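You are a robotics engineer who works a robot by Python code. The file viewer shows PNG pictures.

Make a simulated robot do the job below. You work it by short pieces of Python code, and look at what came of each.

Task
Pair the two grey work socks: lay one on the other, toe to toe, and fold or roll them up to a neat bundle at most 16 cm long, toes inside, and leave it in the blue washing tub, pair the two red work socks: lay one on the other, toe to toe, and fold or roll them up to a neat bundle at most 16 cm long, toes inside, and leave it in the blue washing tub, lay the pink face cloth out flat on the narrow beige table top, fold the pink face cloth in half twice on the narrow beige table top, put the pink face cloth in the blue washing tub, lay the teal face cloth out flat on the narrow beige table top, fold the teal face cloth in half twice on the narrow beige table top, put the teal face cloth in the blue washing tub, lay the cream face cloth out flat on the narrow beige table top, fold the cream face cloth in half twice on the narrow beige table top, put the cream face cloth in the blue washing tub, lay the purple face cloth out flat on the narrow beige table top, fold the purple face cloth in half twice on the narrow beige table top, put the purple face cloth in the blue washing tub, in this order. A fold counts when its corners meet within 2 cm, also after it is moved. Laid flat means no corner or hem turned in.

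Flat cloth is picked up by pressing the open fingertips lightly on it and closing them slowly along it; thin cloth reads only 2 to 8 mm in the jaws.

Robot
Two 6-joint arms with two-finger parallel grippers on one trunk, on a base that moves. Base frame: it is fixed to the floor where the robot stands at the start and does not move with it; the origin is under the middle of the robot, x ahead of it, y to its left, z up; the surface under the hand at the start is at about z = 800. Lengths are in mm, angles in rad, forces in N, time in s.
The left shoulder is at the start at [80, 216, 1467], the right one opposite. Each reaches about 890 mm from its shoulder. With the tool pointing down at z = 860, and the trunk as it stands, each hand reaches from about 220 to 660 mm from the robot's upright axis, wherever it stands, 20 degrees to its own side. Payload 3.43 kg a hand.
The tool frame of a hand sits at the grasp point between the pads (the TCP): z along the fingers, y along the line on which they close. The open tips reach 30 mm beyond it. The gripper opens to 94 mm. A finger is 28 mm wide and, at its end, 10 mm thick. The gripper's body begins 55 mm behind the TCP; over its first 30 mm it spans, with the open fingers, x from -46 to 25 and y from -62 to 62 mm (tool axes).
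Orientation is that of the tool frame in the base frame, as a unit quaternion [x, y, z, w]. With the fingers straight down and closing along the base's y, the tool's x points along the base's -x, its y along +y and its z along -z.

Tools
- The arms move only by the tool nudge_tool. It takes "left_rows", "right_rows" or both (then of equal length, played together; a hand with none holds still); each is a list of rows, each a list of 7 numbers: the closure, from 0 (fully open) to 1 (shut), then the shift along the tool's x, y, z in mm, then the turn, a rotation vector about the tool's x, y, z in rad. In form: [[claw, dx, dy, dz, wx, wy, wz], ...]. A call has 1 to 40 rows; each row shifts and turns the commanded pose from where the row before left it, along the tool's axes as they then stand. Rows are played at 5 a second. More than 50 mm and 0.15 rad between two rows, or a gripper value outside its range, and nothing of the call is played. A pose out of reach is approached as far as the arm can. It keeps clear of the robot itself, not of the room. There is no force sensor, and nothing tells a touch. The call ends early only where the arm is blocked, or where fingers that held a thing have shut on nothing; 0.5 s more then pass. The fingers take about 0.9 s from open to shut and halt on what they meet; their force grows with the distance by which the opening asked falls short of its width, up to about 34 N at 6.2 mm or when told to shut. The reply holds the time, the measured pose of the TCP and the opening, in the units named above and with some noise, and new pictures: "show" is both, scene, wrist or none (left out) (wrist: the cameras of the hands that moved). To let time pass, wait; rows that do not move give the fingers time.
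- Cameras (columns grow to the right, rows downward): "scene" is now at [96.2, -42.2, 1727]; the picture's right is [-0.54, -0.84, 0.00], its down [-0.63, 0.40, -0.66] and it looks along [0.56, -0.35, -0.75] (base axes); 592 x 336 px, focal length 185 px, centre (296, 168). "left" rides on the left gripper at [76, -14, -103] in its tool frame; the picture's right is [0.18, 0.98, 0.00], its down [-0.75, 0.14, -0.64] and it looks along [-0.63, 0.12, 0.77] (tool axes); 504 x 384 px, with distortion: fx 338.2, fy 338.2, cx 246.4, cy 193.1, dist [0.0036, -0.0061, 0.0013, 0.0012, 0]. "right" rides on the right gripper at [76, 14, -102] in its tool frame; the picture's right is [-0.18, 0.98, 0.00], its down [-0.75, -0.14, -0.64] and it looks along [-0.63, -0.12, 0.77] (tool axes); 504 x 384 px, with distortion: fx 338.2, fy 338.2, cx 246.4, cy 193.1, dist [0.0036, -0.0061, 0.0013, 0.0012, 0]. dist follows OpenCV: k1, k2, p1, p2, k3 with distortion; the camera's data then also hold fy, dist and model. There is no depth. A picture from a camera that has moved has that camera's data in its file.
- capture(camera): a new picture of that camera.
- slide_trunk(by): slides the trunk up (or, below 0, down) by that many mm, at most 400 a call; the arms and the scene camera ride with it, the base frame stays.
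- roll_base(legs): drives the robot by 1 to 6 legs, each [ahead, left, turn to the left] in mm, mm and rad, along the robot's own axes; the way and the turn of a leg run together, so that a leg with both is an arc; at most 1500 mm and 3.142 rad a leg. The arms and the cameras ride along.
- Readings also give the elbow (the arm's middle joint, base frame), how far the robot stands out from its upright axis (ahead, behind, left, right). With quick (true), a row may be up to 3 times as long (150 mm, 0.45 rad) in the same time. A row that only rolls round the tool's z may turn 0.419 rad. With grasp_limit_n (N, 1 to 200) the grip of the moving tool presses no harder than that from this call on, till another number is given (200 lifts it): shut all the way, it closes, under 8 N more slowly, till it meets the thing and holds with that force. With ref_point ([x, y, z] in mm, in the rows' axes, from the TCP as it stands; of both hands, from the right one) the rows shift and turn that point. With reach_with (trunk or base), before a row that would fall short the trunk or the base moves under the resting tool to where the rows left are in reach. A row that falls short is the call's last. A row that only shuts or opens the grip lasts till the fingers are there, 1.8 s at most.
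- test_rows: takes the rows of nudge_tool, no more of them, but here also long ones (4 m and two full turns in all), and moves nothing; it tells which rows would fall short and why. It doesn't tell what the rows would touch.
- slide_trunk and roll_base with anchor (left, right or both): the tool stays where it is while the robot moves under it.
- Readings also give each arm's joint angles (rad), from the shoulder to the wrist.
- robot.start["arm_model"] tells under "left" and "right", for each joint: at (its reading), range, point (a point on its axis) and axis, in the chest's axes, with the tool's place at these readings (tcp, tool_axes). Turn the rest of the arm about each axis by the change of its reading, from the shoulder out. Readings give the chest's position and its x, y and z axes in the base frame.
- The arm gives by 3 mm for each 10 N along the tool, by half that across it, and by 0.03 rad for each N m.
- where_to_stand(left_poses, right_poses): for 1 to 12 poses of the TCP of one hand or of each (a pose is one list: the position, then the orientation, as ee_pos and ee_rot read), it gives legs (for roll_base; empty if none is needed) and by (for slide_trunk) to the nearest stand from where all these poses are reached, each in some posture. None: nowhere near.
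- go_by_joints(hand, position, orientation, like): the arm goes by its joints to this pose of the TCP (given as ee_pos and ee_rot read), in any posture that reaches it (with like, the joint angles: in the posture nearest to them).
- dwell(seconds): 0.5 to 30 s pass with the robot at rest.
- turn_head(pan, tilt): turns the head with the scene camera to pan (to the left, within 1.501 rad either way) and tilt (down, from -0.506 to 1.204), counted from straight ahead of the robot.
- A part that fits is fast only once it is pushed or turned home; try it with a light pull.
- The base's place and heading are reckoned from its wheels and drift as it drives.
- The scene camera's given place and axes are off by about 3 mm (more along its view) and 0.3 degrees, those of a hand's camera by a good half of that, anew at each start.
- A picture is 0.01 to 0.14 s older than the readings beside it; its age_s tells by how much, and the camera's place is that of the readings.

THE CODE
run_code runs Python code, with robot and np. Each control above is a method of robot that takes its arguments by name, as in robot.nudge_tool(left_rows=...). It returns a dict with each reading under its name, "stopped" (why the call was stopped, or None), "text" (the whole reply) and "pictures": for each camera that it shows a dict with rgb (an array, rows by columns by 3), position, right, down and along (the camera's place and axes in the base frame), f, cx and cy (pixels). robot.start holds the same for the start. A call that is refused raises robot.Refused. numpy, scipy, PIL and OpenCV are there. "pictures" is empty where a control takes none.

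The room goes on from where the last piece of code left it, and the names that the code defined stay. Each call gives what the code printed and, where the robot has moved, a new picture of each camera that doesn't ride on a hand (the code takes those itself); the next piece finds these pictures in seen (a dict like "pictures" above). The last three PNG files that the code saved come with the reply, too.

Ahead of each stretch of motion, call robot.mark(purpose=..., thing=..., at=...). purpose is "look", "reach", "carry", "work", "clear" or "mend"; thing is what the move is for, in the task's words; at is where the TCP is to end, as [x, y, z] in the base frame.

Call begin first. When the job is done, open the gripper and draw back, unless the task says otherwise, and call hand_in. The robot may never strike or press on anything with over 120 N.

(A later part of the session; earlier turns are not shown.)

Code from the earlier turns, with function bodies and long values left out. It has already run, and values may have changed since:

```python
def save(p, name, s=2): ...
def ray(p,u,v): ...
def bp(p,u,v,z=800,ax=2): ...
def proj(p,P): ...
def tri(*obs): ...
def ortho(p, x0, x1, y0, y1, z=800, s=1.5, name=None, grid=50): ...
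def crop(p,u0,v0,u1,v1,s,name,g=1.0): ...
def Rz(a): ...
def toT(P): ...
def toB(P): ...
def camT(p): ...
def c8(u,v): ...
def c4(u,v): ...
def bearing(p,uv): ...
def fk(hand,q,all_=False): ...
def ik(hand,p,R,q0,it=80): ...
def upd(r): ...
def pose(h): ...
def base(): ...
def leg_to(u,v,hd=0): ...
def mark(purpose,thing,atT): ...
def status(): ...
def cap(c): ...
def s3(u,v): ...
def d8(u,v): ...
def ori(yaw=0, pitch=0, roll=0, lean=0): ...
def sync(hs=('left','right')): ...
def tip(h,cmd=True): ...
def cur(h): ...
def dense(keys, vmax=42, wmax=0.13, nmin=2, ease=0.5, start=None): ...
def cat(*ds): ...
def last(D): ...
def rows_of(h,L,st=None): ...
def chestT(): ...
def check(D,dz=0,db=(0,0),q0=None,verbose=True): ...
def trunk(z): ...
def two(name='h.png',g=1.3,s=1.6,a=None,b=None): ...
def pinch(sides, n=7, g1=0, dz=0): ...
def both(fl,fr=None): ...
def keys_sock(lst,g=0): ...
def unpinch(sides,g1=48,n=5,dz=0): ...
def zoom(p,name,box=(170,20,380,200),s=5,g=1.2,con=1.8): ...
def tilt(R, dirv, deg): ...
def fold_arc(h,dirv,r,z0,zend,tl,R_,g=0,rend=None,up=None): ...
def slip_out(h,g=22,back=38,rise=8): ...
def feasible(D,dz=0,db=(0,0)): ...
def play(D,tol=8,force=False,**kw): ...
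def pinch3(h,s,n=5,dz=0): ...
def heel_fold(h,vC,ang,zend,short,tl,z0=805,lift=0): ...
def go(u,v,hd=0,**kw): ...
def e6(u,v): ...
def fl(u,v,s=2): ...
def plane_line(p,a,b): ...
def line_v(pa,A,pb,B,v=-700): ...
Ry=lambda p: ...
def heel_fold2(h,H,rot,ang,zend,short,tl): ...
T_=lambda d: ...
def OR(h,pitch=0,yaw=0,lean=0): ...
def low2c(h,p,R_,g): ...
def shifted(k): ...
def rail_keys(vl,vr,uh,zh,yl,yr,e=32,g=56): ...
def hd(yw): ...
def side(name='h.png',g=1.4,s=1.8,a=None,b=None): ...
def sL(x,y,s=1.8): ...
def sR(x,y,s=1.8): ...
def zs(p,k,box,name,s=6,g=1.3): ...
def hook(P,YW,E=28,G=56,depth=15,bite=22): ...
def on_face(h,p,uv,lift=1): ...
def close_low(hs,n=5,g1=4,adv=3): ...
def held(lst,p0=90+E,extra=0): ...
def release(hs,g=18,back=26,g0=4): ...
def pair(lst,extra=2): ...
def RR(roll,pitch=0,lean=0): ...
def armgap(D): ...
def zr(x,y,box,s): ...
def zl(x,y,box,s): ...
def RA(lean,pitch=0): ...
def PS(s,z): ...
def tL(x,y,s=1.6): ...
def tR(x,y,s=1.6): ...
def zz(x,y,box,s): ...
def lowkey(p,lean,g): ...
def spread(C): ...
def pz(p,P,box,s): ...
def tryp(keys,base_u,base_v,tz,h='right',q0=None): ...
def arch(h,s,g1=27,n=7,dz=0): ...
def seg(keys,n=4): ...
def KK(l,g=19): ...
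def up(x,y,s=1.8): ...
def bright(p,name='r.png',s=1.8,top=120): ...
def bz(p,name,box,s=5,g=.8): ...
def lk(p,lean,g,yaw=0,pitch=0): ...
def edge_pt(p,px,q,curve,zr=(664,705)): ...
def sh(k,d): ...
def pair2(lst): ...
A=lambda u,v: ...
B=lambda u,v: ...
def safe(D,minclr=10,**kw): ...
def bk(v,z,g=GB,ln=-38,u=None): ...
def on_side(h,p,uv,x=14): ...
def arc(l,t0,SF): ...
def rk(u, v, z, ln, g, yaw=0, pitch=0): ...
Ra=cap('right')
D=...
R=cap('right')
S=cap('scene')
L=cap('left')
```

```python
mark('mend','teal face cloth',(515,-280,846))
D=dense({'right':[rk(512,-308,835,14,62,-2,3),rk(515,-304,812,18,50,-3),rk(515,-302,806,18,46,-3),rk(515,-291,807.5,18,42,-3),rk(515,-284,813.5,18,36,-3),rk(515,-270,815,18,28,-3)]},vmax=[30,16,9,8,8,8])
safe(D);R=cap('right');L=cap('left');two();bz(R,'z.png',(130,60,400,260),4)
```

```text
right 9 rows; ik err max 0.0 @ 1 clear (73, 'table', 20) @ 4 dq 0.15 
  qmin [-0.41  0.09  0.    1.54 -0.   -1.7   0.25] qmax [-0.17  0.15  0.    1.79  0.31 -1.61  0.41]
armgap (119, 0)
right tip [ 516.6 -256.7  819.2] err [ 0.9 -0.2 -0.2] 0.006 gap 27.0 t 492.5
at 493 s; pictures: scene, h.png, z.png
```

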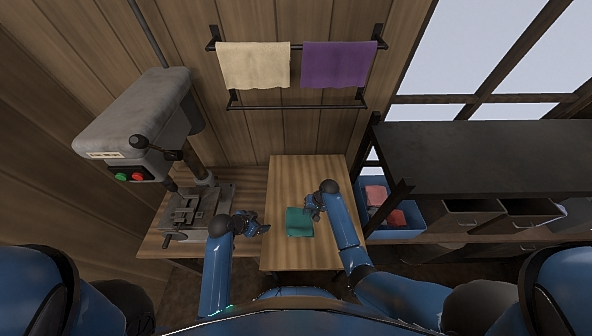

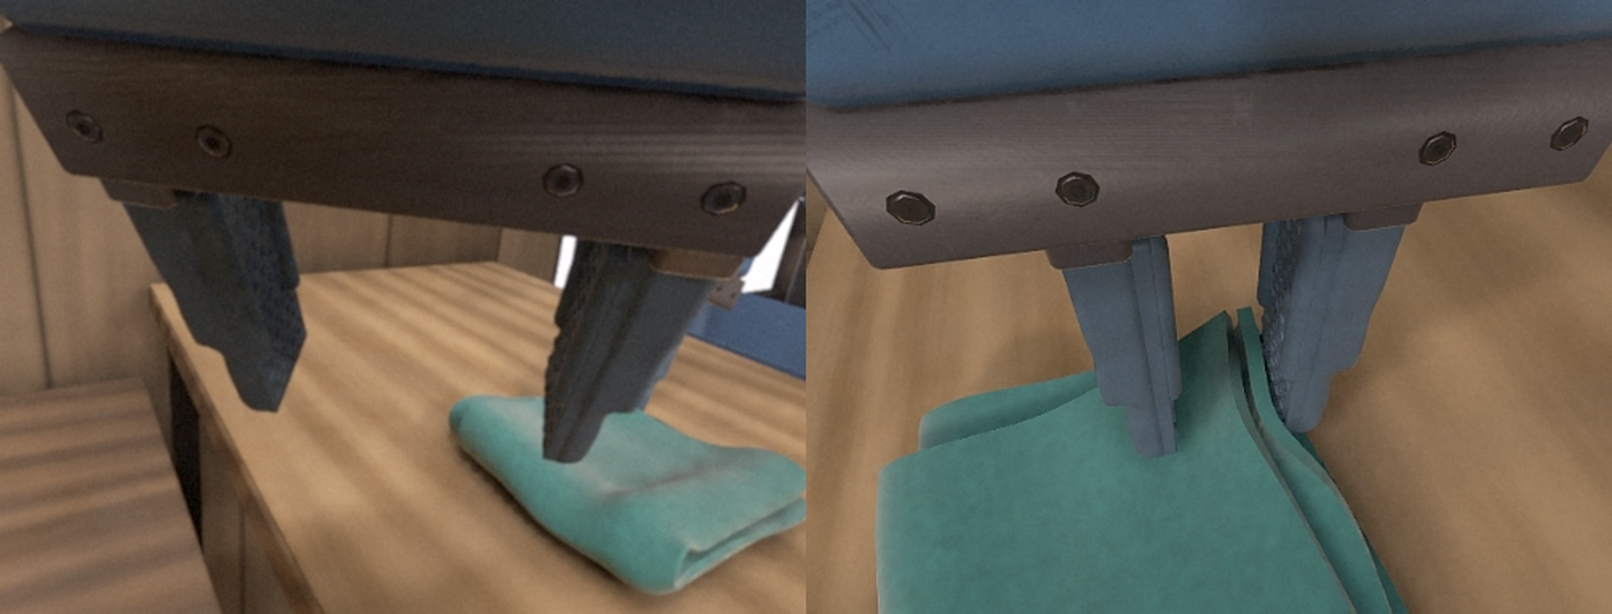

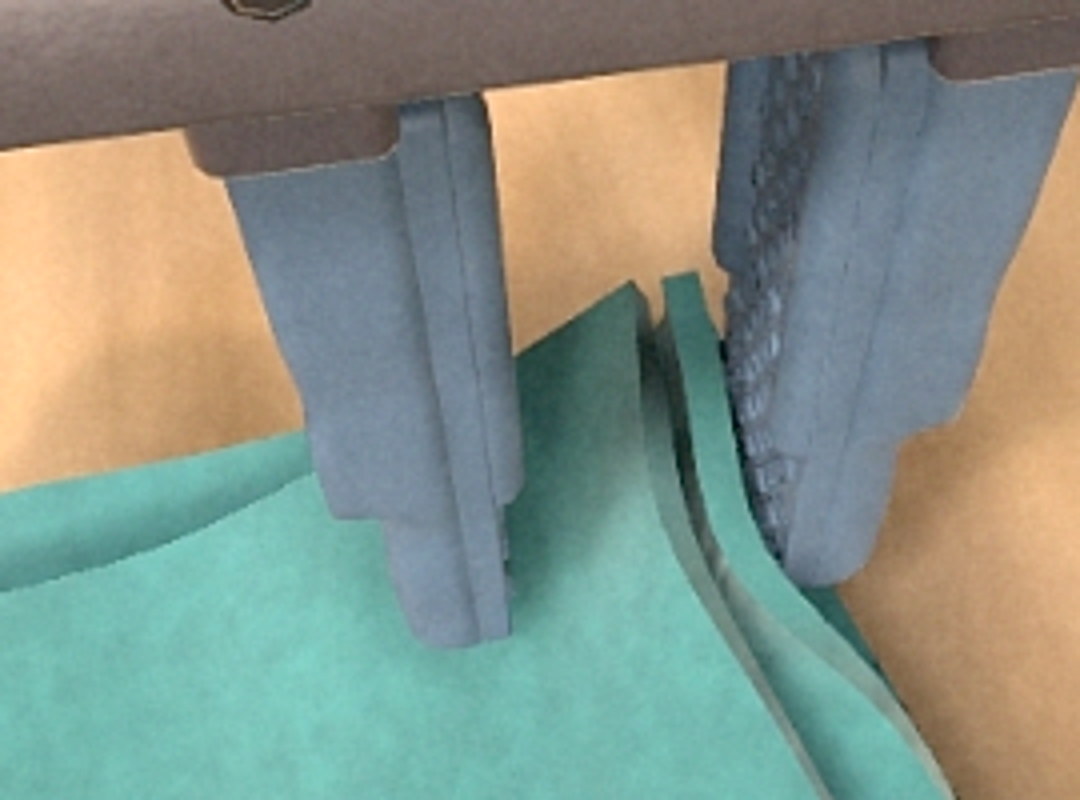

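```python
Ls=[]
for f in(.33,.66,1,1):
    g_=28+(6.5-28)*f;k=rk(515,-270+2*f,815+1*f,18,g_,-3);Ls.append((k[0],k[1],g_ if f<1 else 0))
play({'right':Ls});Ra=cap('right')
t=tip('right')
D=dense({'right':[(t+(0,2,15),ori(yaw=-2,lean=22),0),(t+(0,16,45),ori(yaw=-1,lean=30),0),(t+(0,26,58),ori(yaw=0,lean=33),0)]},vmax=18)
safe(D);R=cap('right');L=cap('left');S=cap('scene');two(a=Ra,b=R);ortho(S,380,580,-320,-100,808,4,'o.png');bright(L)
```

```text
right tip [ 515.7 -264.6  818. ] err [0.5 0.1 1. ] 0.006 gap 5.4 t 493.4
right 5 rows; ik err max 0.0 @ 1 clear (82, 'table', 26) @ 0 dq 0.08 
  qmin [-0.19  0.14  0.    1.57  0.34 -1.69  0.23] qmax [-0.14  0.15  0.    1.65  0.57 -1.63  0.26]
armgap (159, 0)
right tip [ 516.1 -239.   875.8] err [ 0.9 -0.   0.8] 0.004 gap 4.7 t 494.9
at 495 s; pictures: scene, h.png, o.png, r.png
```

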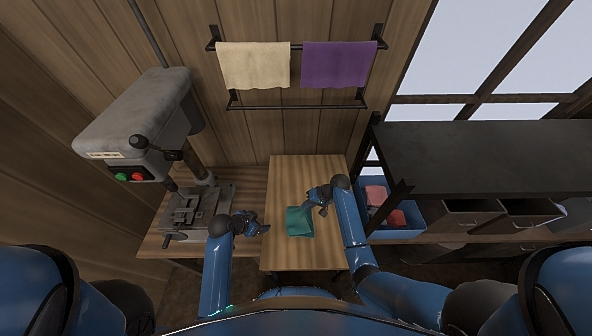

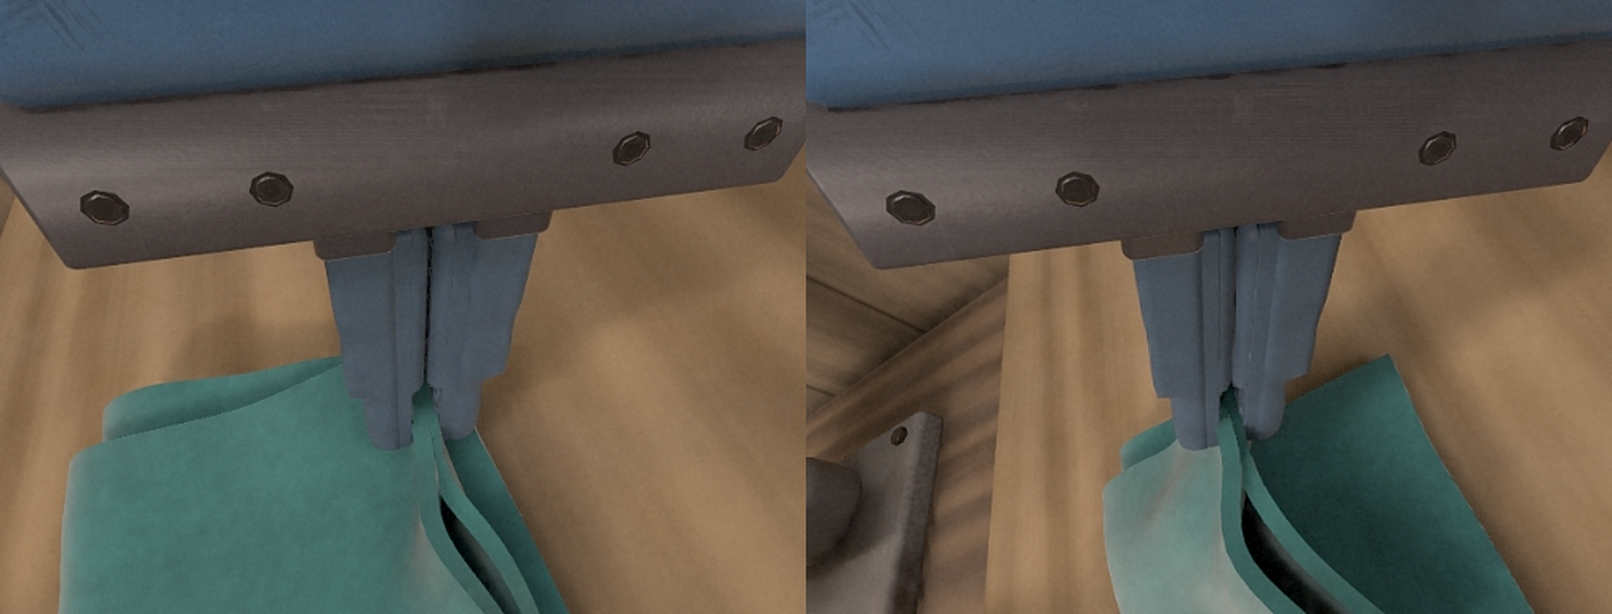

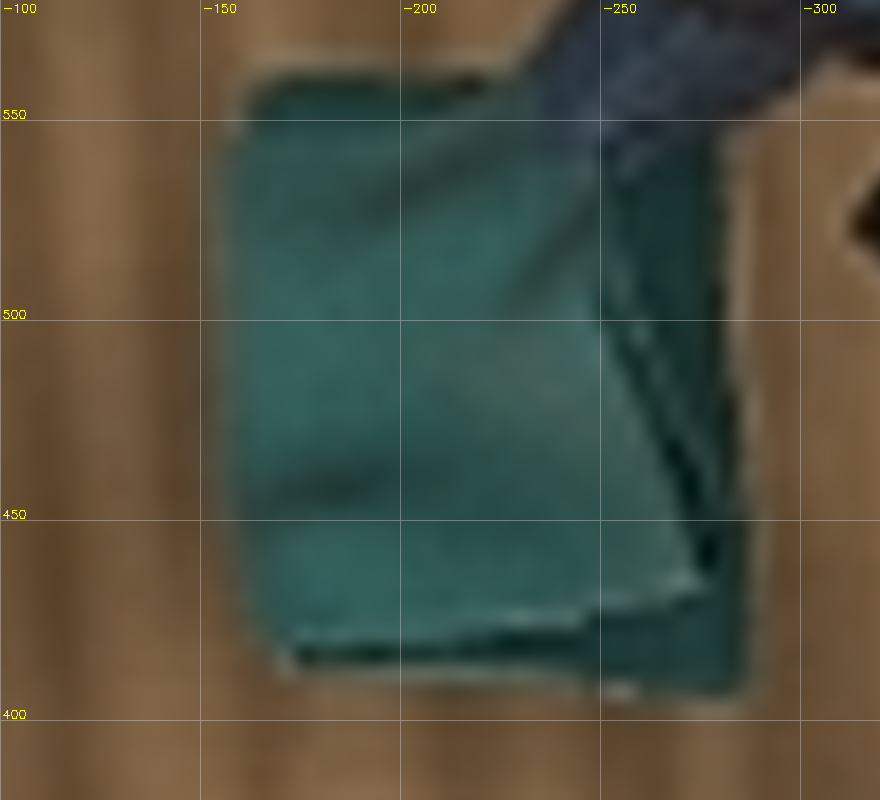

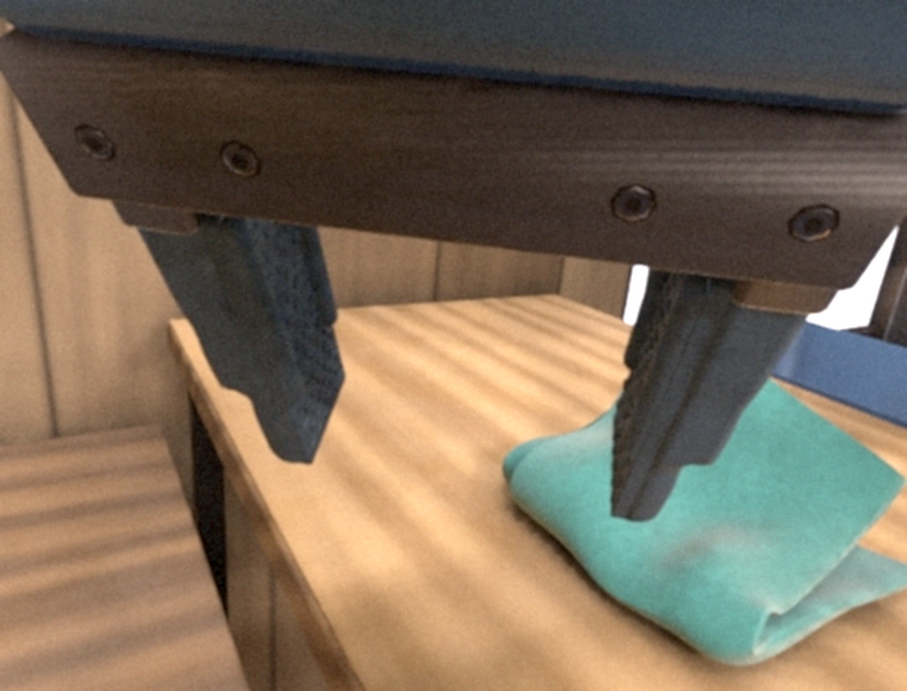

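```python
print('L2',[bp(R,*tR(1389,354),z).round(1) for z in(807,809,811)])
print('L2 edge',[bp(R,*tR(*q),808).round(1) for q in((1430,440),(1480,530),(1530,610))])
box=(180,40,320,180);bz(R,'z.png',box,8)
for x in (14,):
  for z in(0,-10,-20,-30): 
    t,R_=pose('right');print(z,pz(R,t+(30+z)*R_[:,2]+x*R_[:,0],box,8))
crop(S,280,190,330,244,16,'c.png',1.3)
```

```text
L2 [array([ 543.5, -279.3,  807. ]), array([ 542.4, -279.5,  809. ]), array([ 541.3, -279.7,  811. ])]
L2 edge [array([ 507.4, -279.5,  808. ]), array([ 477. , -281.5,  808. ]), array([ 454.7, -284.3,  808. ])]
0 [630. 589.]
-10 [633. 499.]
-20 [637. 400.]
-30 [640. 287.]
at 495 s; pictures: z.png, c.png
```

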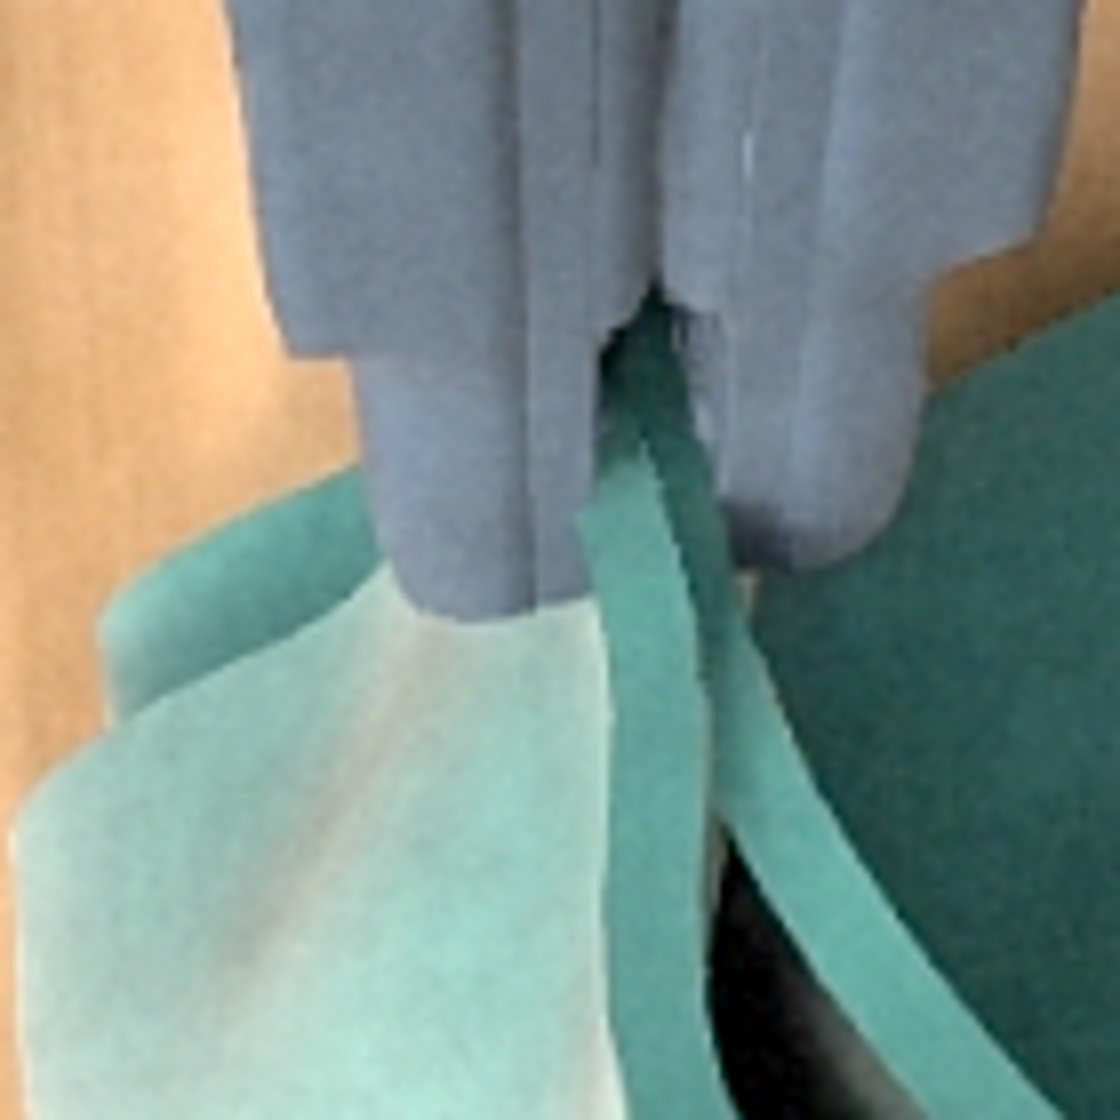

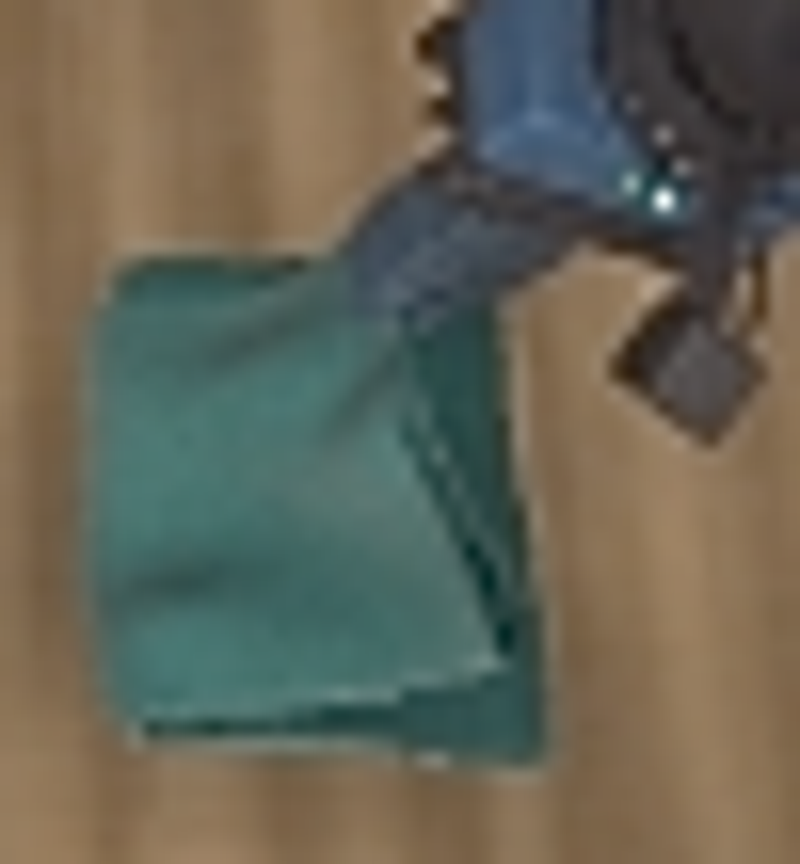

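```python
D=dense({'right':[((517,-243,852),ori(lean=40),0),((517.5,-250,832),ori(lean=45),0),((517.5,-253,820.5),ori(lean=46),0)]},vmax=[18,16,10])
safe(D,minclr=8);Ra=cap('right');Sa=cap('scene')
t,R_,_=cur('right');yu=R_[:,1]*np.sign(R_[2,1]);g=20;t1=t+yu*(g-5)/2;b=np.array([0,-1.,0])
D={'right':[(t+yu*(g-5)/4,R_,g*.7),(t1,R_,g),(t1+b*4+[0,0,0],R_,g),(t1+b*14+[0,0,1],R_,g),(t1+b*26+[0,0,4],ori(lean=43),g),(t1+b*38+[0,0,12],ori(lean=38),g)]}
D=cat(D,dense({'right':[((505,-300,865),ori(lean=18,pitch=10,yaw=5),55),(np.array([492,-272,872.]),ori(yaw=8,pitch=18),92)]},start=last(D),vmax=36))
safe(D,minclr=8);R=cap('right');S=cap('scene');L=cap('left');two(a=Ra,b=R);ortho(R,440,580,-320,-140,818,5,'o.png',grid=20);ortho(Sa,380,580,-320,-100,815,4,'o2.png')
```

```text
right 6 rows; ik err max 0.0 @ 5 clear (33, 'table', 26) @ 5 dq 0.07 
  qmin [-0.12  0.14  0.    1.37  0.61 -1.66 -0.04] qmax [-0.    0.15  0.    1.61  0.8  -1.53  0.2 ]
armgap (162, 0)
right tip [ 518.3 -253.3  820.4] err [ 0.9 -0.3 -0. ] 0.004 gap 4.7 t 496.5
right 13 rows; ik err max 0.0 @ 0 clear (36, 'table', 26) @ 0 dq 0.14 
  qmin [-0.43 -0.03  0.    1.38 -0.09 -1.67 -0.04] qmax [ 0.03  0.15  0.    1.93  0.8  -1.54  0.27]
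armgap (121, 12)
right tip [ 492.1 -272.3  872.1] err [ 0.  -0.4  0.1] 0.006 gap 92.2 t 499.5
at 499 s; pictures: scene, h.png, o.png, o2.png
```

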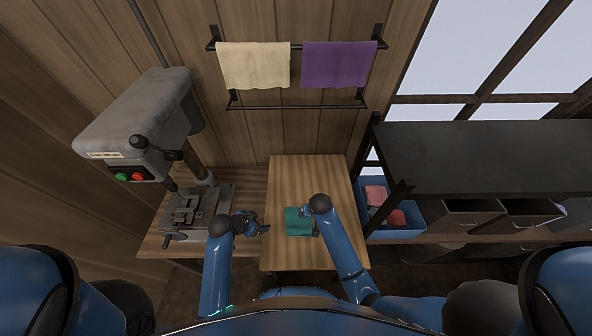

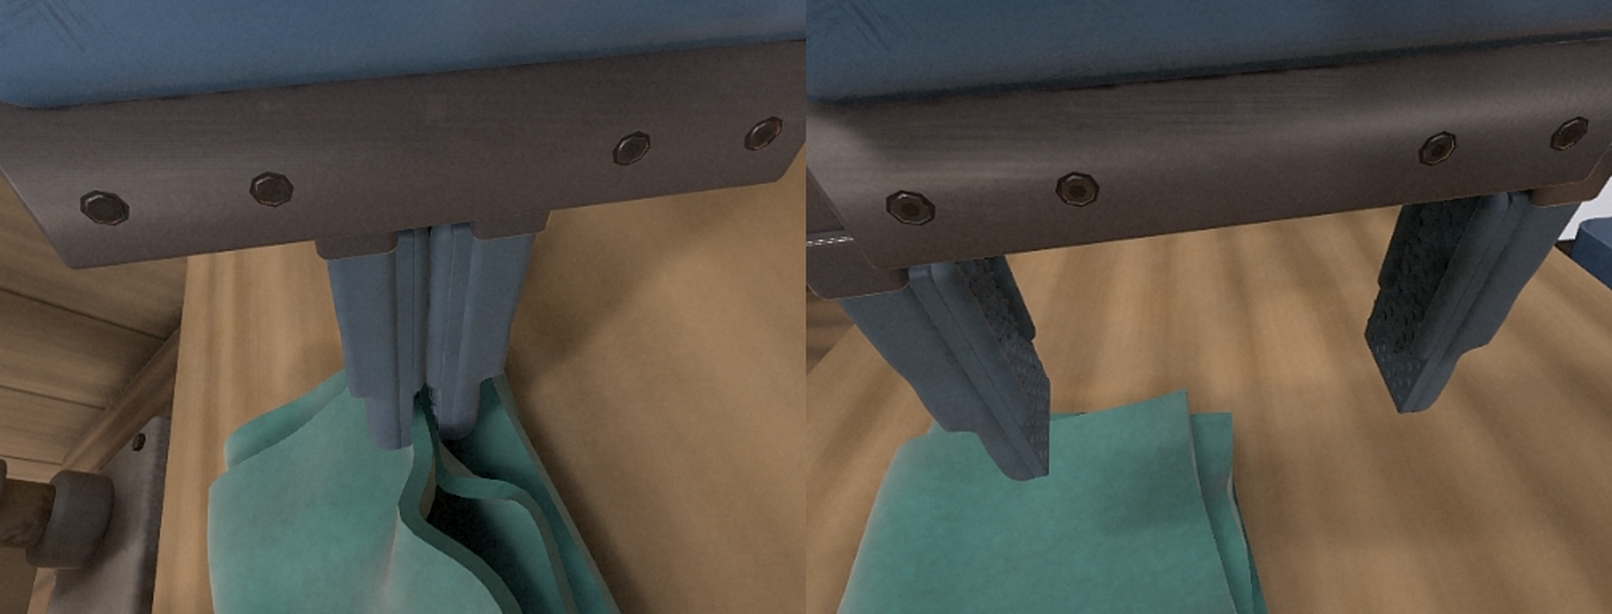

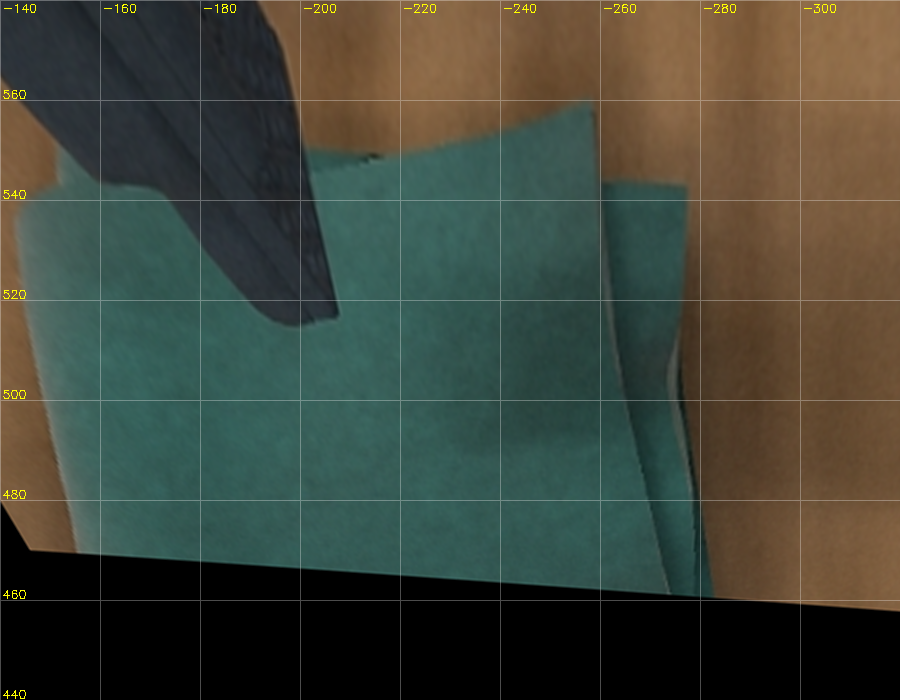

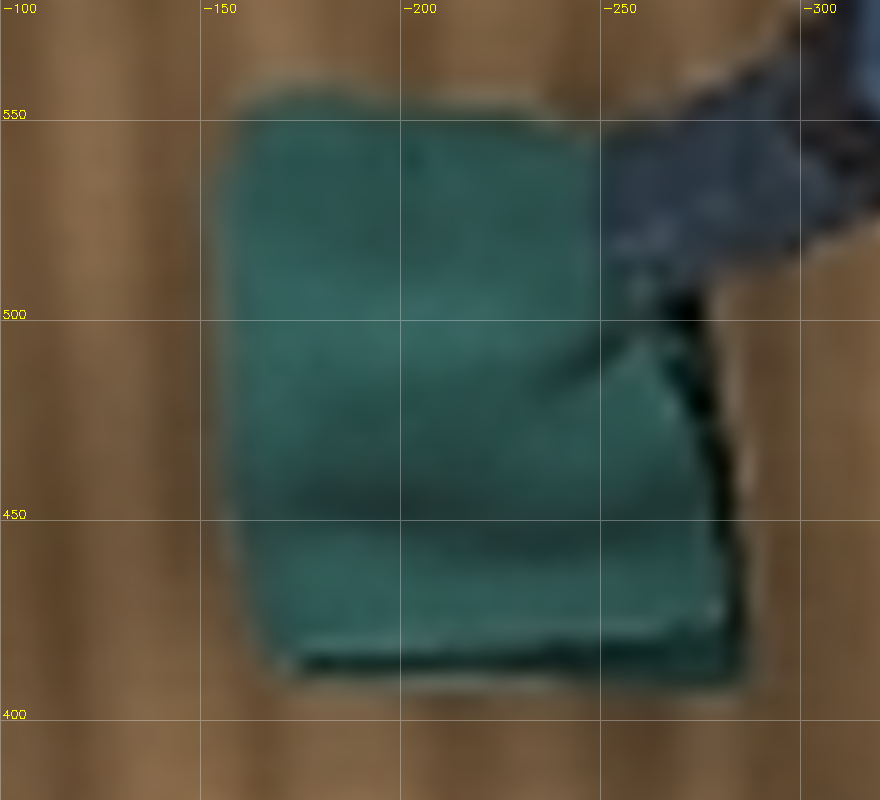

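```python
R1=R
mark('reach','teal face cloth',(500,-200,890))
D=dense({'right':[(np.array([502,-205,858.]),ori(yaw=2,pitch=6,lean=-4),92)]},vmax=30)
safe(D);R=cap('right');S=cap('scene');two(a=R1,b=R)
bz(R1,'z.png',(180,40,340,170),7);print(proj(R,(545,-270,820)))
```

```text
right 4 rows; ik err max 0.0 @ 1 clear (133, 'table', 30) @ 3 dq 0.12 
  qmin [-0.57  0.01  0.    1.61 -0.12 -1.77  0.31] qmax [-0.46  0.22  0.    1.89 -0.1  -1.64  0.5 ]
armgap (69, 3)
right tip [ 502.4 -205.   857.8] err [ 0.4  0.  -0.2] 0.003 gap 92.2 t 500.8
[[160.29521614 161.59566845]]
at 501 s; pictures: scene, h.png, z.png
```

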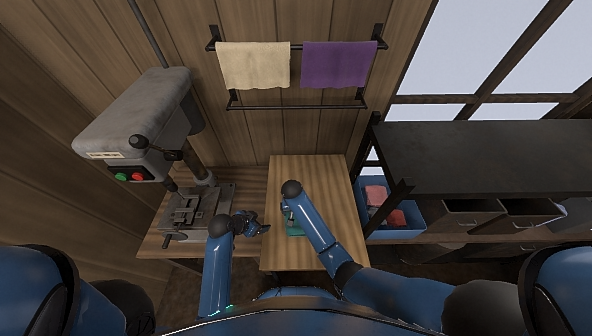

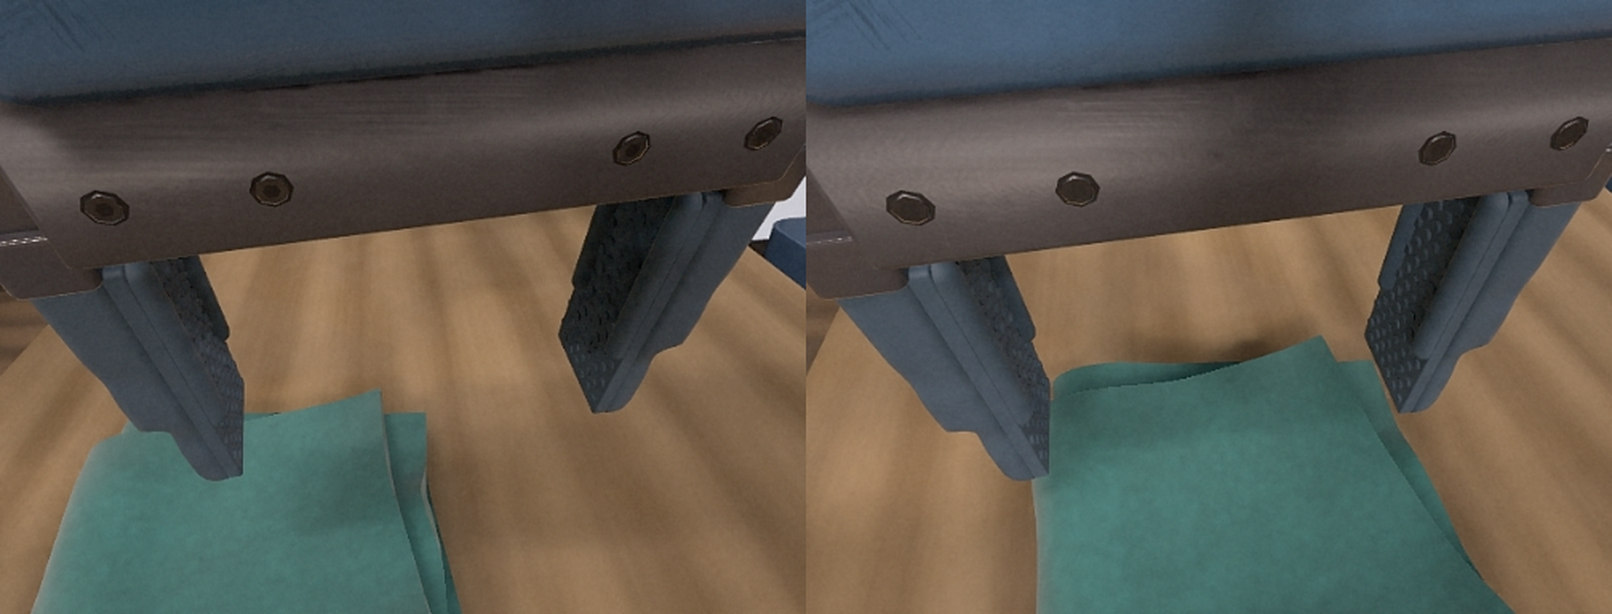

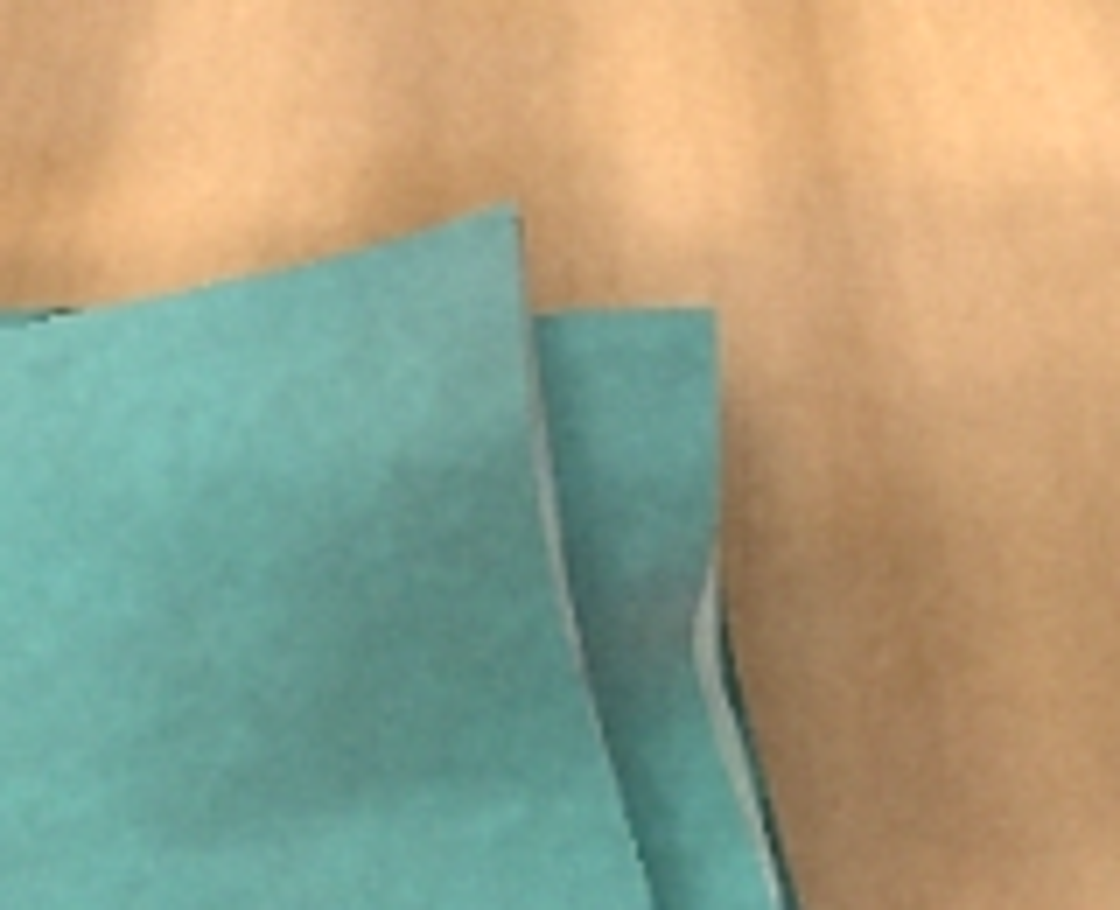

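```python
b1=(180,40,340,170)
print('L4',tri((R1,*zz(514,199,b1,7)),(R,*tR(1320,335))))
print('L3',tri((R1,*zz(715,306,b1,7)),(R,*tR(1371,360))))
print('L2 edge',[bp(R1,*zz(*q,b1,7),808).round(1) for q in((724,610),(760,770),(802,905))])
print('crease',[bp(R1,*tL(*q),815).round(1) for q in((92,445),(60,530),(33,610))],[bp(R,*tR(*q),815).round(1) for q in((1033,490),(1037,600))])
bright(cap('left'))
```

```text
L4 (array([ 556.15421425, -258.53613287,  821.34012762]), [array([ 0.1, -0.4]), array([-0.2,  0.4])])
L3 (array([ 544.26353859, -277.42015713,  816.74334972]), [array([ 0. , -0.1]), array([-0.1,  0.2])])
L2 edge [array([ 516. , -276.1,  808. ]), array([ 499.7, -278. ,  808. ]), array([ 487.6, -280.3,  808. ])]
crease [array([ 540.9, -139.9,  815. ]), array([ 500.6, -147.2,  815. ]), array([ 472.4, -153.4,  815. ])] [array([ 504.5, -148.2,  815. ]), array([ 471. , -152.2,  815. ])]
at 501 s; pictures: r.png
```

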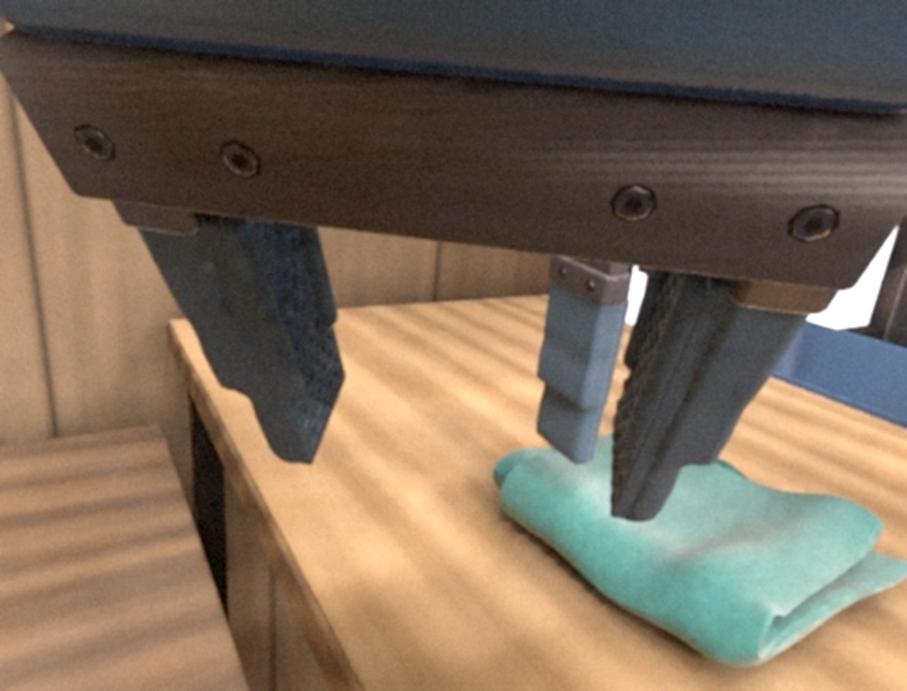

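```python
mark('mend','teal face cloth',(550,-255,848))
D=dense({'right':[rk(545,-272,845,22,58),rk(562,-270,820,38,42),rk(562.5,-263,810,40,40),rk(562.5,-245,812,40,34),rk(560,-240,822,40,30),rk(550,-238,823,40,28)]},vmax=[32,20,9,8,8,8])
safe(D);R=cap('right');two();bz(R,'z.png',(130,60,400,260),4)
```

```text
right 13 rows; ik err max 0.0 @ 5 clear (46, 'table', 20) @ 7 dq 0.14 
  qmin [-0.51  0.22  0.    1.24 -0.05 -1.76  0.01] qmax [-0.05  0.28  0.    1.61  0.7  -1.48  0.47]
armgap (84, 0)
right tip [ 550.6 -227.1  832.6] err [0.4 0.1 0.6] 0.007 gap 27.7 t 503.9
at 504 s; pictures: scene, h.png, z.png
```

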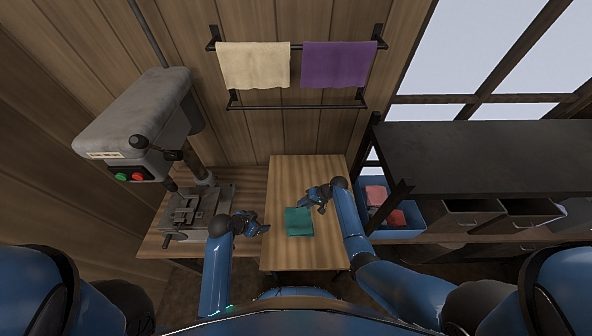

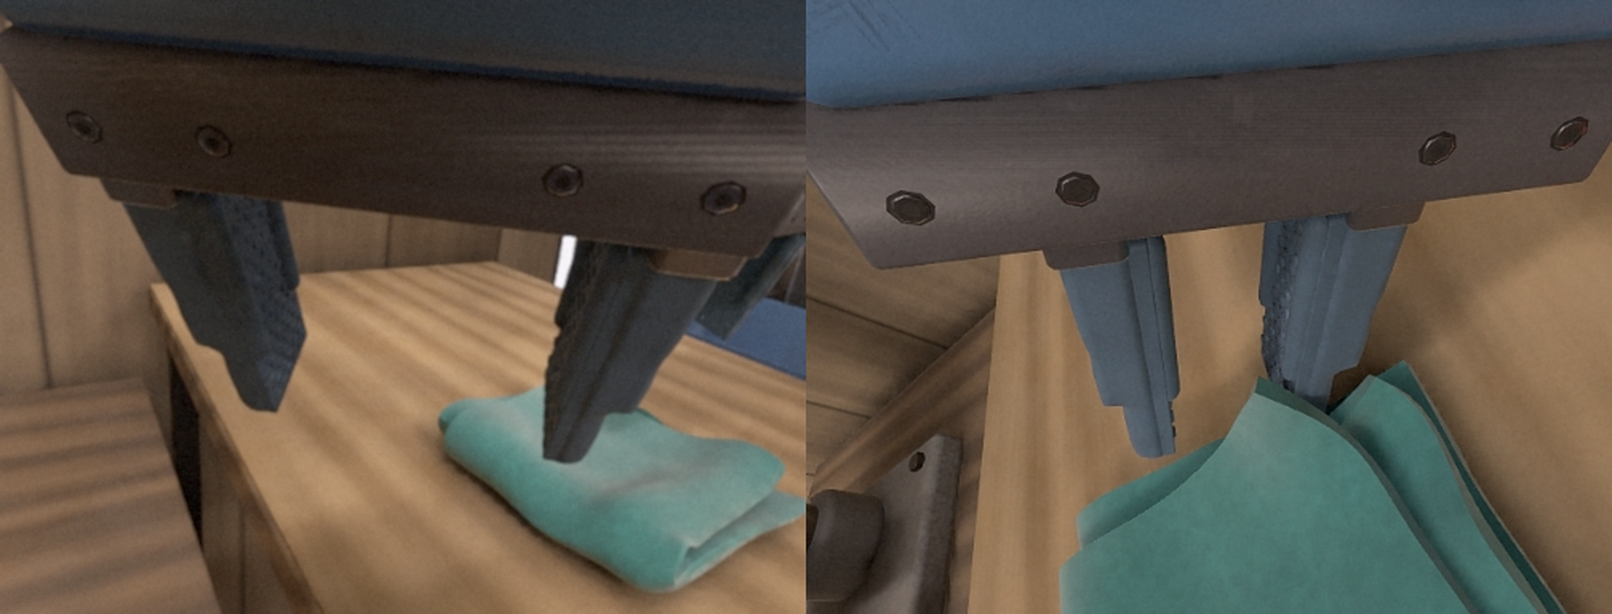

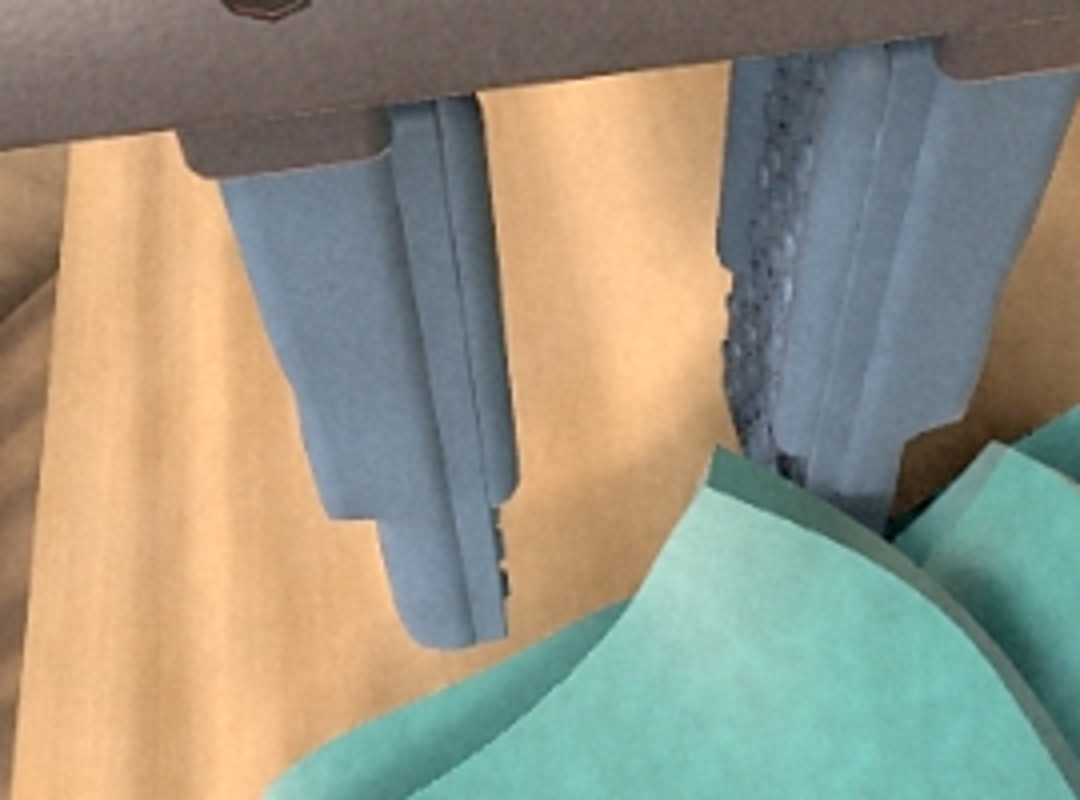

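```python
S=cap('scene');L=cap('left');crop(S,280,190,330,244,18,'c.png',1.3);bz(L,'z2.png',(80,20,260,170),6)
bx=(130,60,400,260)
t,R_=pose('right');T0=t+30*R_[:,2]
for x in(0,7,14,21,28):
    q=on_side('right',R,zz(712,465,bx,4),x);X=T0+R_@q;print(x,q,X.round(),'S',((proj(S,X)[0]-[280,190]+.5)*18).round(),'L',pz(L,X,(80,20,260,170),6))
print('L3',[bp(R,*tR(1372,376),z).round(1) for z in(814,817,820)],'L2',bp(R,*tR(1405,361),809).round(1))
```

```text
0 [ -0.  -11.4  -3.9] [ 551. -238.  828.] S [410. 291.] L [568. 135.]
7 [  7.   -9.  -15.9] [ 544. -244.  839.] S [434. 297.] L [632.  91.]
14 [ 14.   -6.6 -27.8] [ 536. -250.  850.] S [458. 303.] L [698.  46.]
21 [ 21.   -4.3 -39.7] [ 529. -256.  860.] S [483. 309.] L [767.   0.]
28 [ 28.   -1.9 -51.6] [ 522. -262.  871.] S [509. 316.] L [837. -48.]
L3 [array([ 543.8, -264.9,  814. ]), array([ 542.2, -265.7,  817. ]), array([ 540.6, -266.6,  820. ])] L2 [ 545.8 -273.4  809. ]
at 504 s; pictures: c.png, z2.png
```

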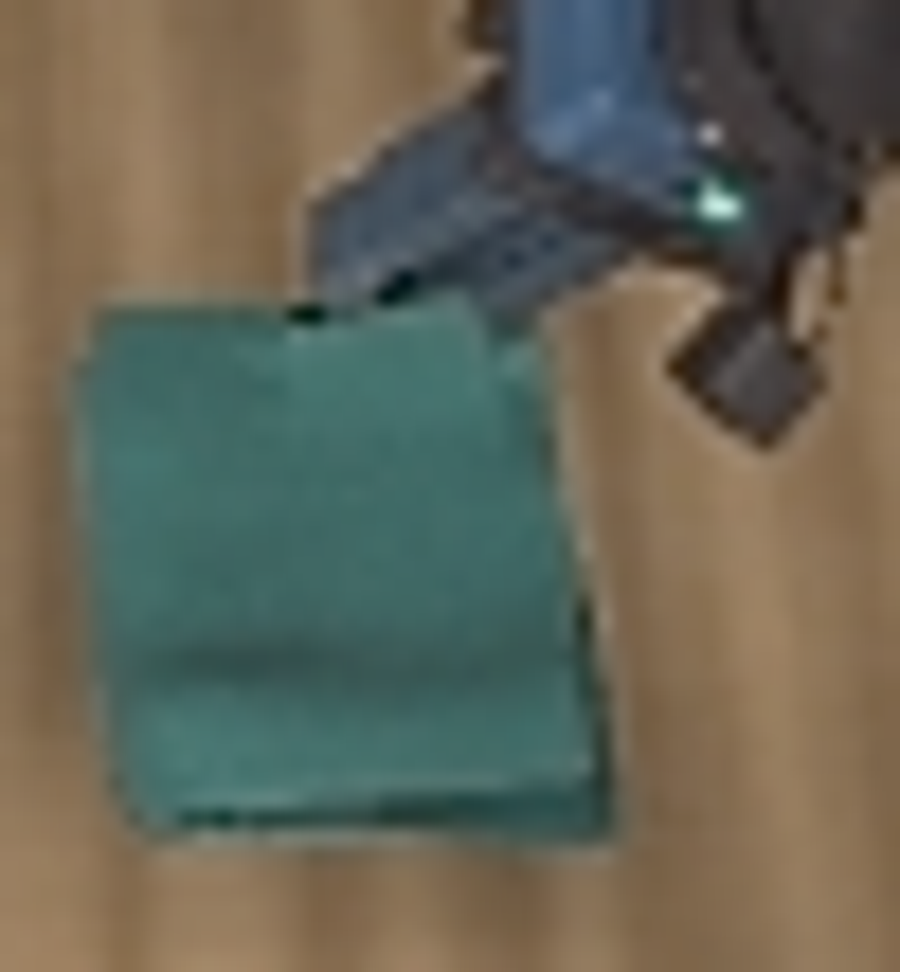

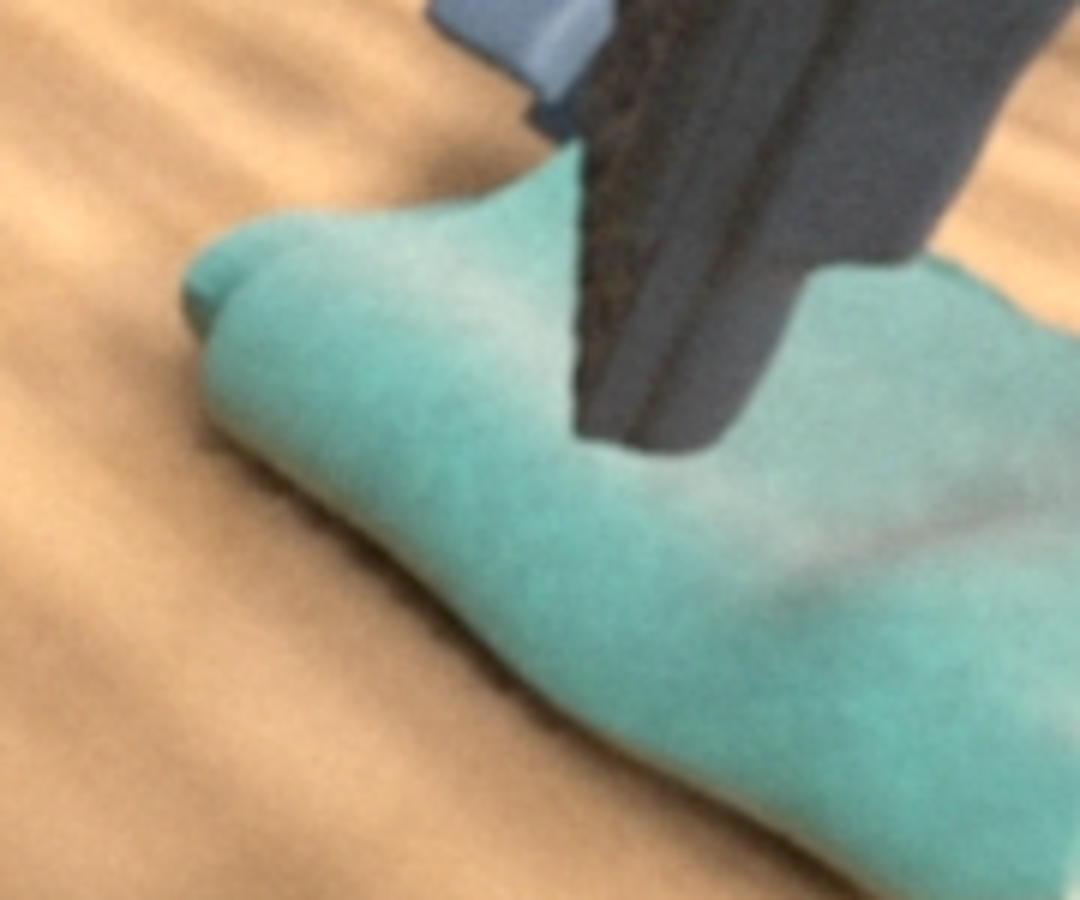

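```python
D=dense({'right':[rk(547,-243,823,40,28,18),rk(540,-243,823,40,28,38)]},vmax=10)
safe(D);R=cap('right');S=cap('scene');bz(R,'z.png',(130,60,400,260),4);crop(S,280,190,330,244,18,'c.png',1.3)
```

```text
right 7 rows; ik err max 0.0 @ 1 clear (55, 'table', 20) @ 0 dq 0.1 
  qmin [-0.13  0.27  0.    0.92  0.6  -1.79 -0.51] qmax [-0.09  0.51  0.    1.3   0.7  -1.54  0.03]
armgap (166, 6)
right tip [ 533.2 -234.4  832.4] err [-0.3  0.   0.4] 0.007 gap 27.7 t 505.7
at 506 s; pictures: scene, z.png, c.png
```

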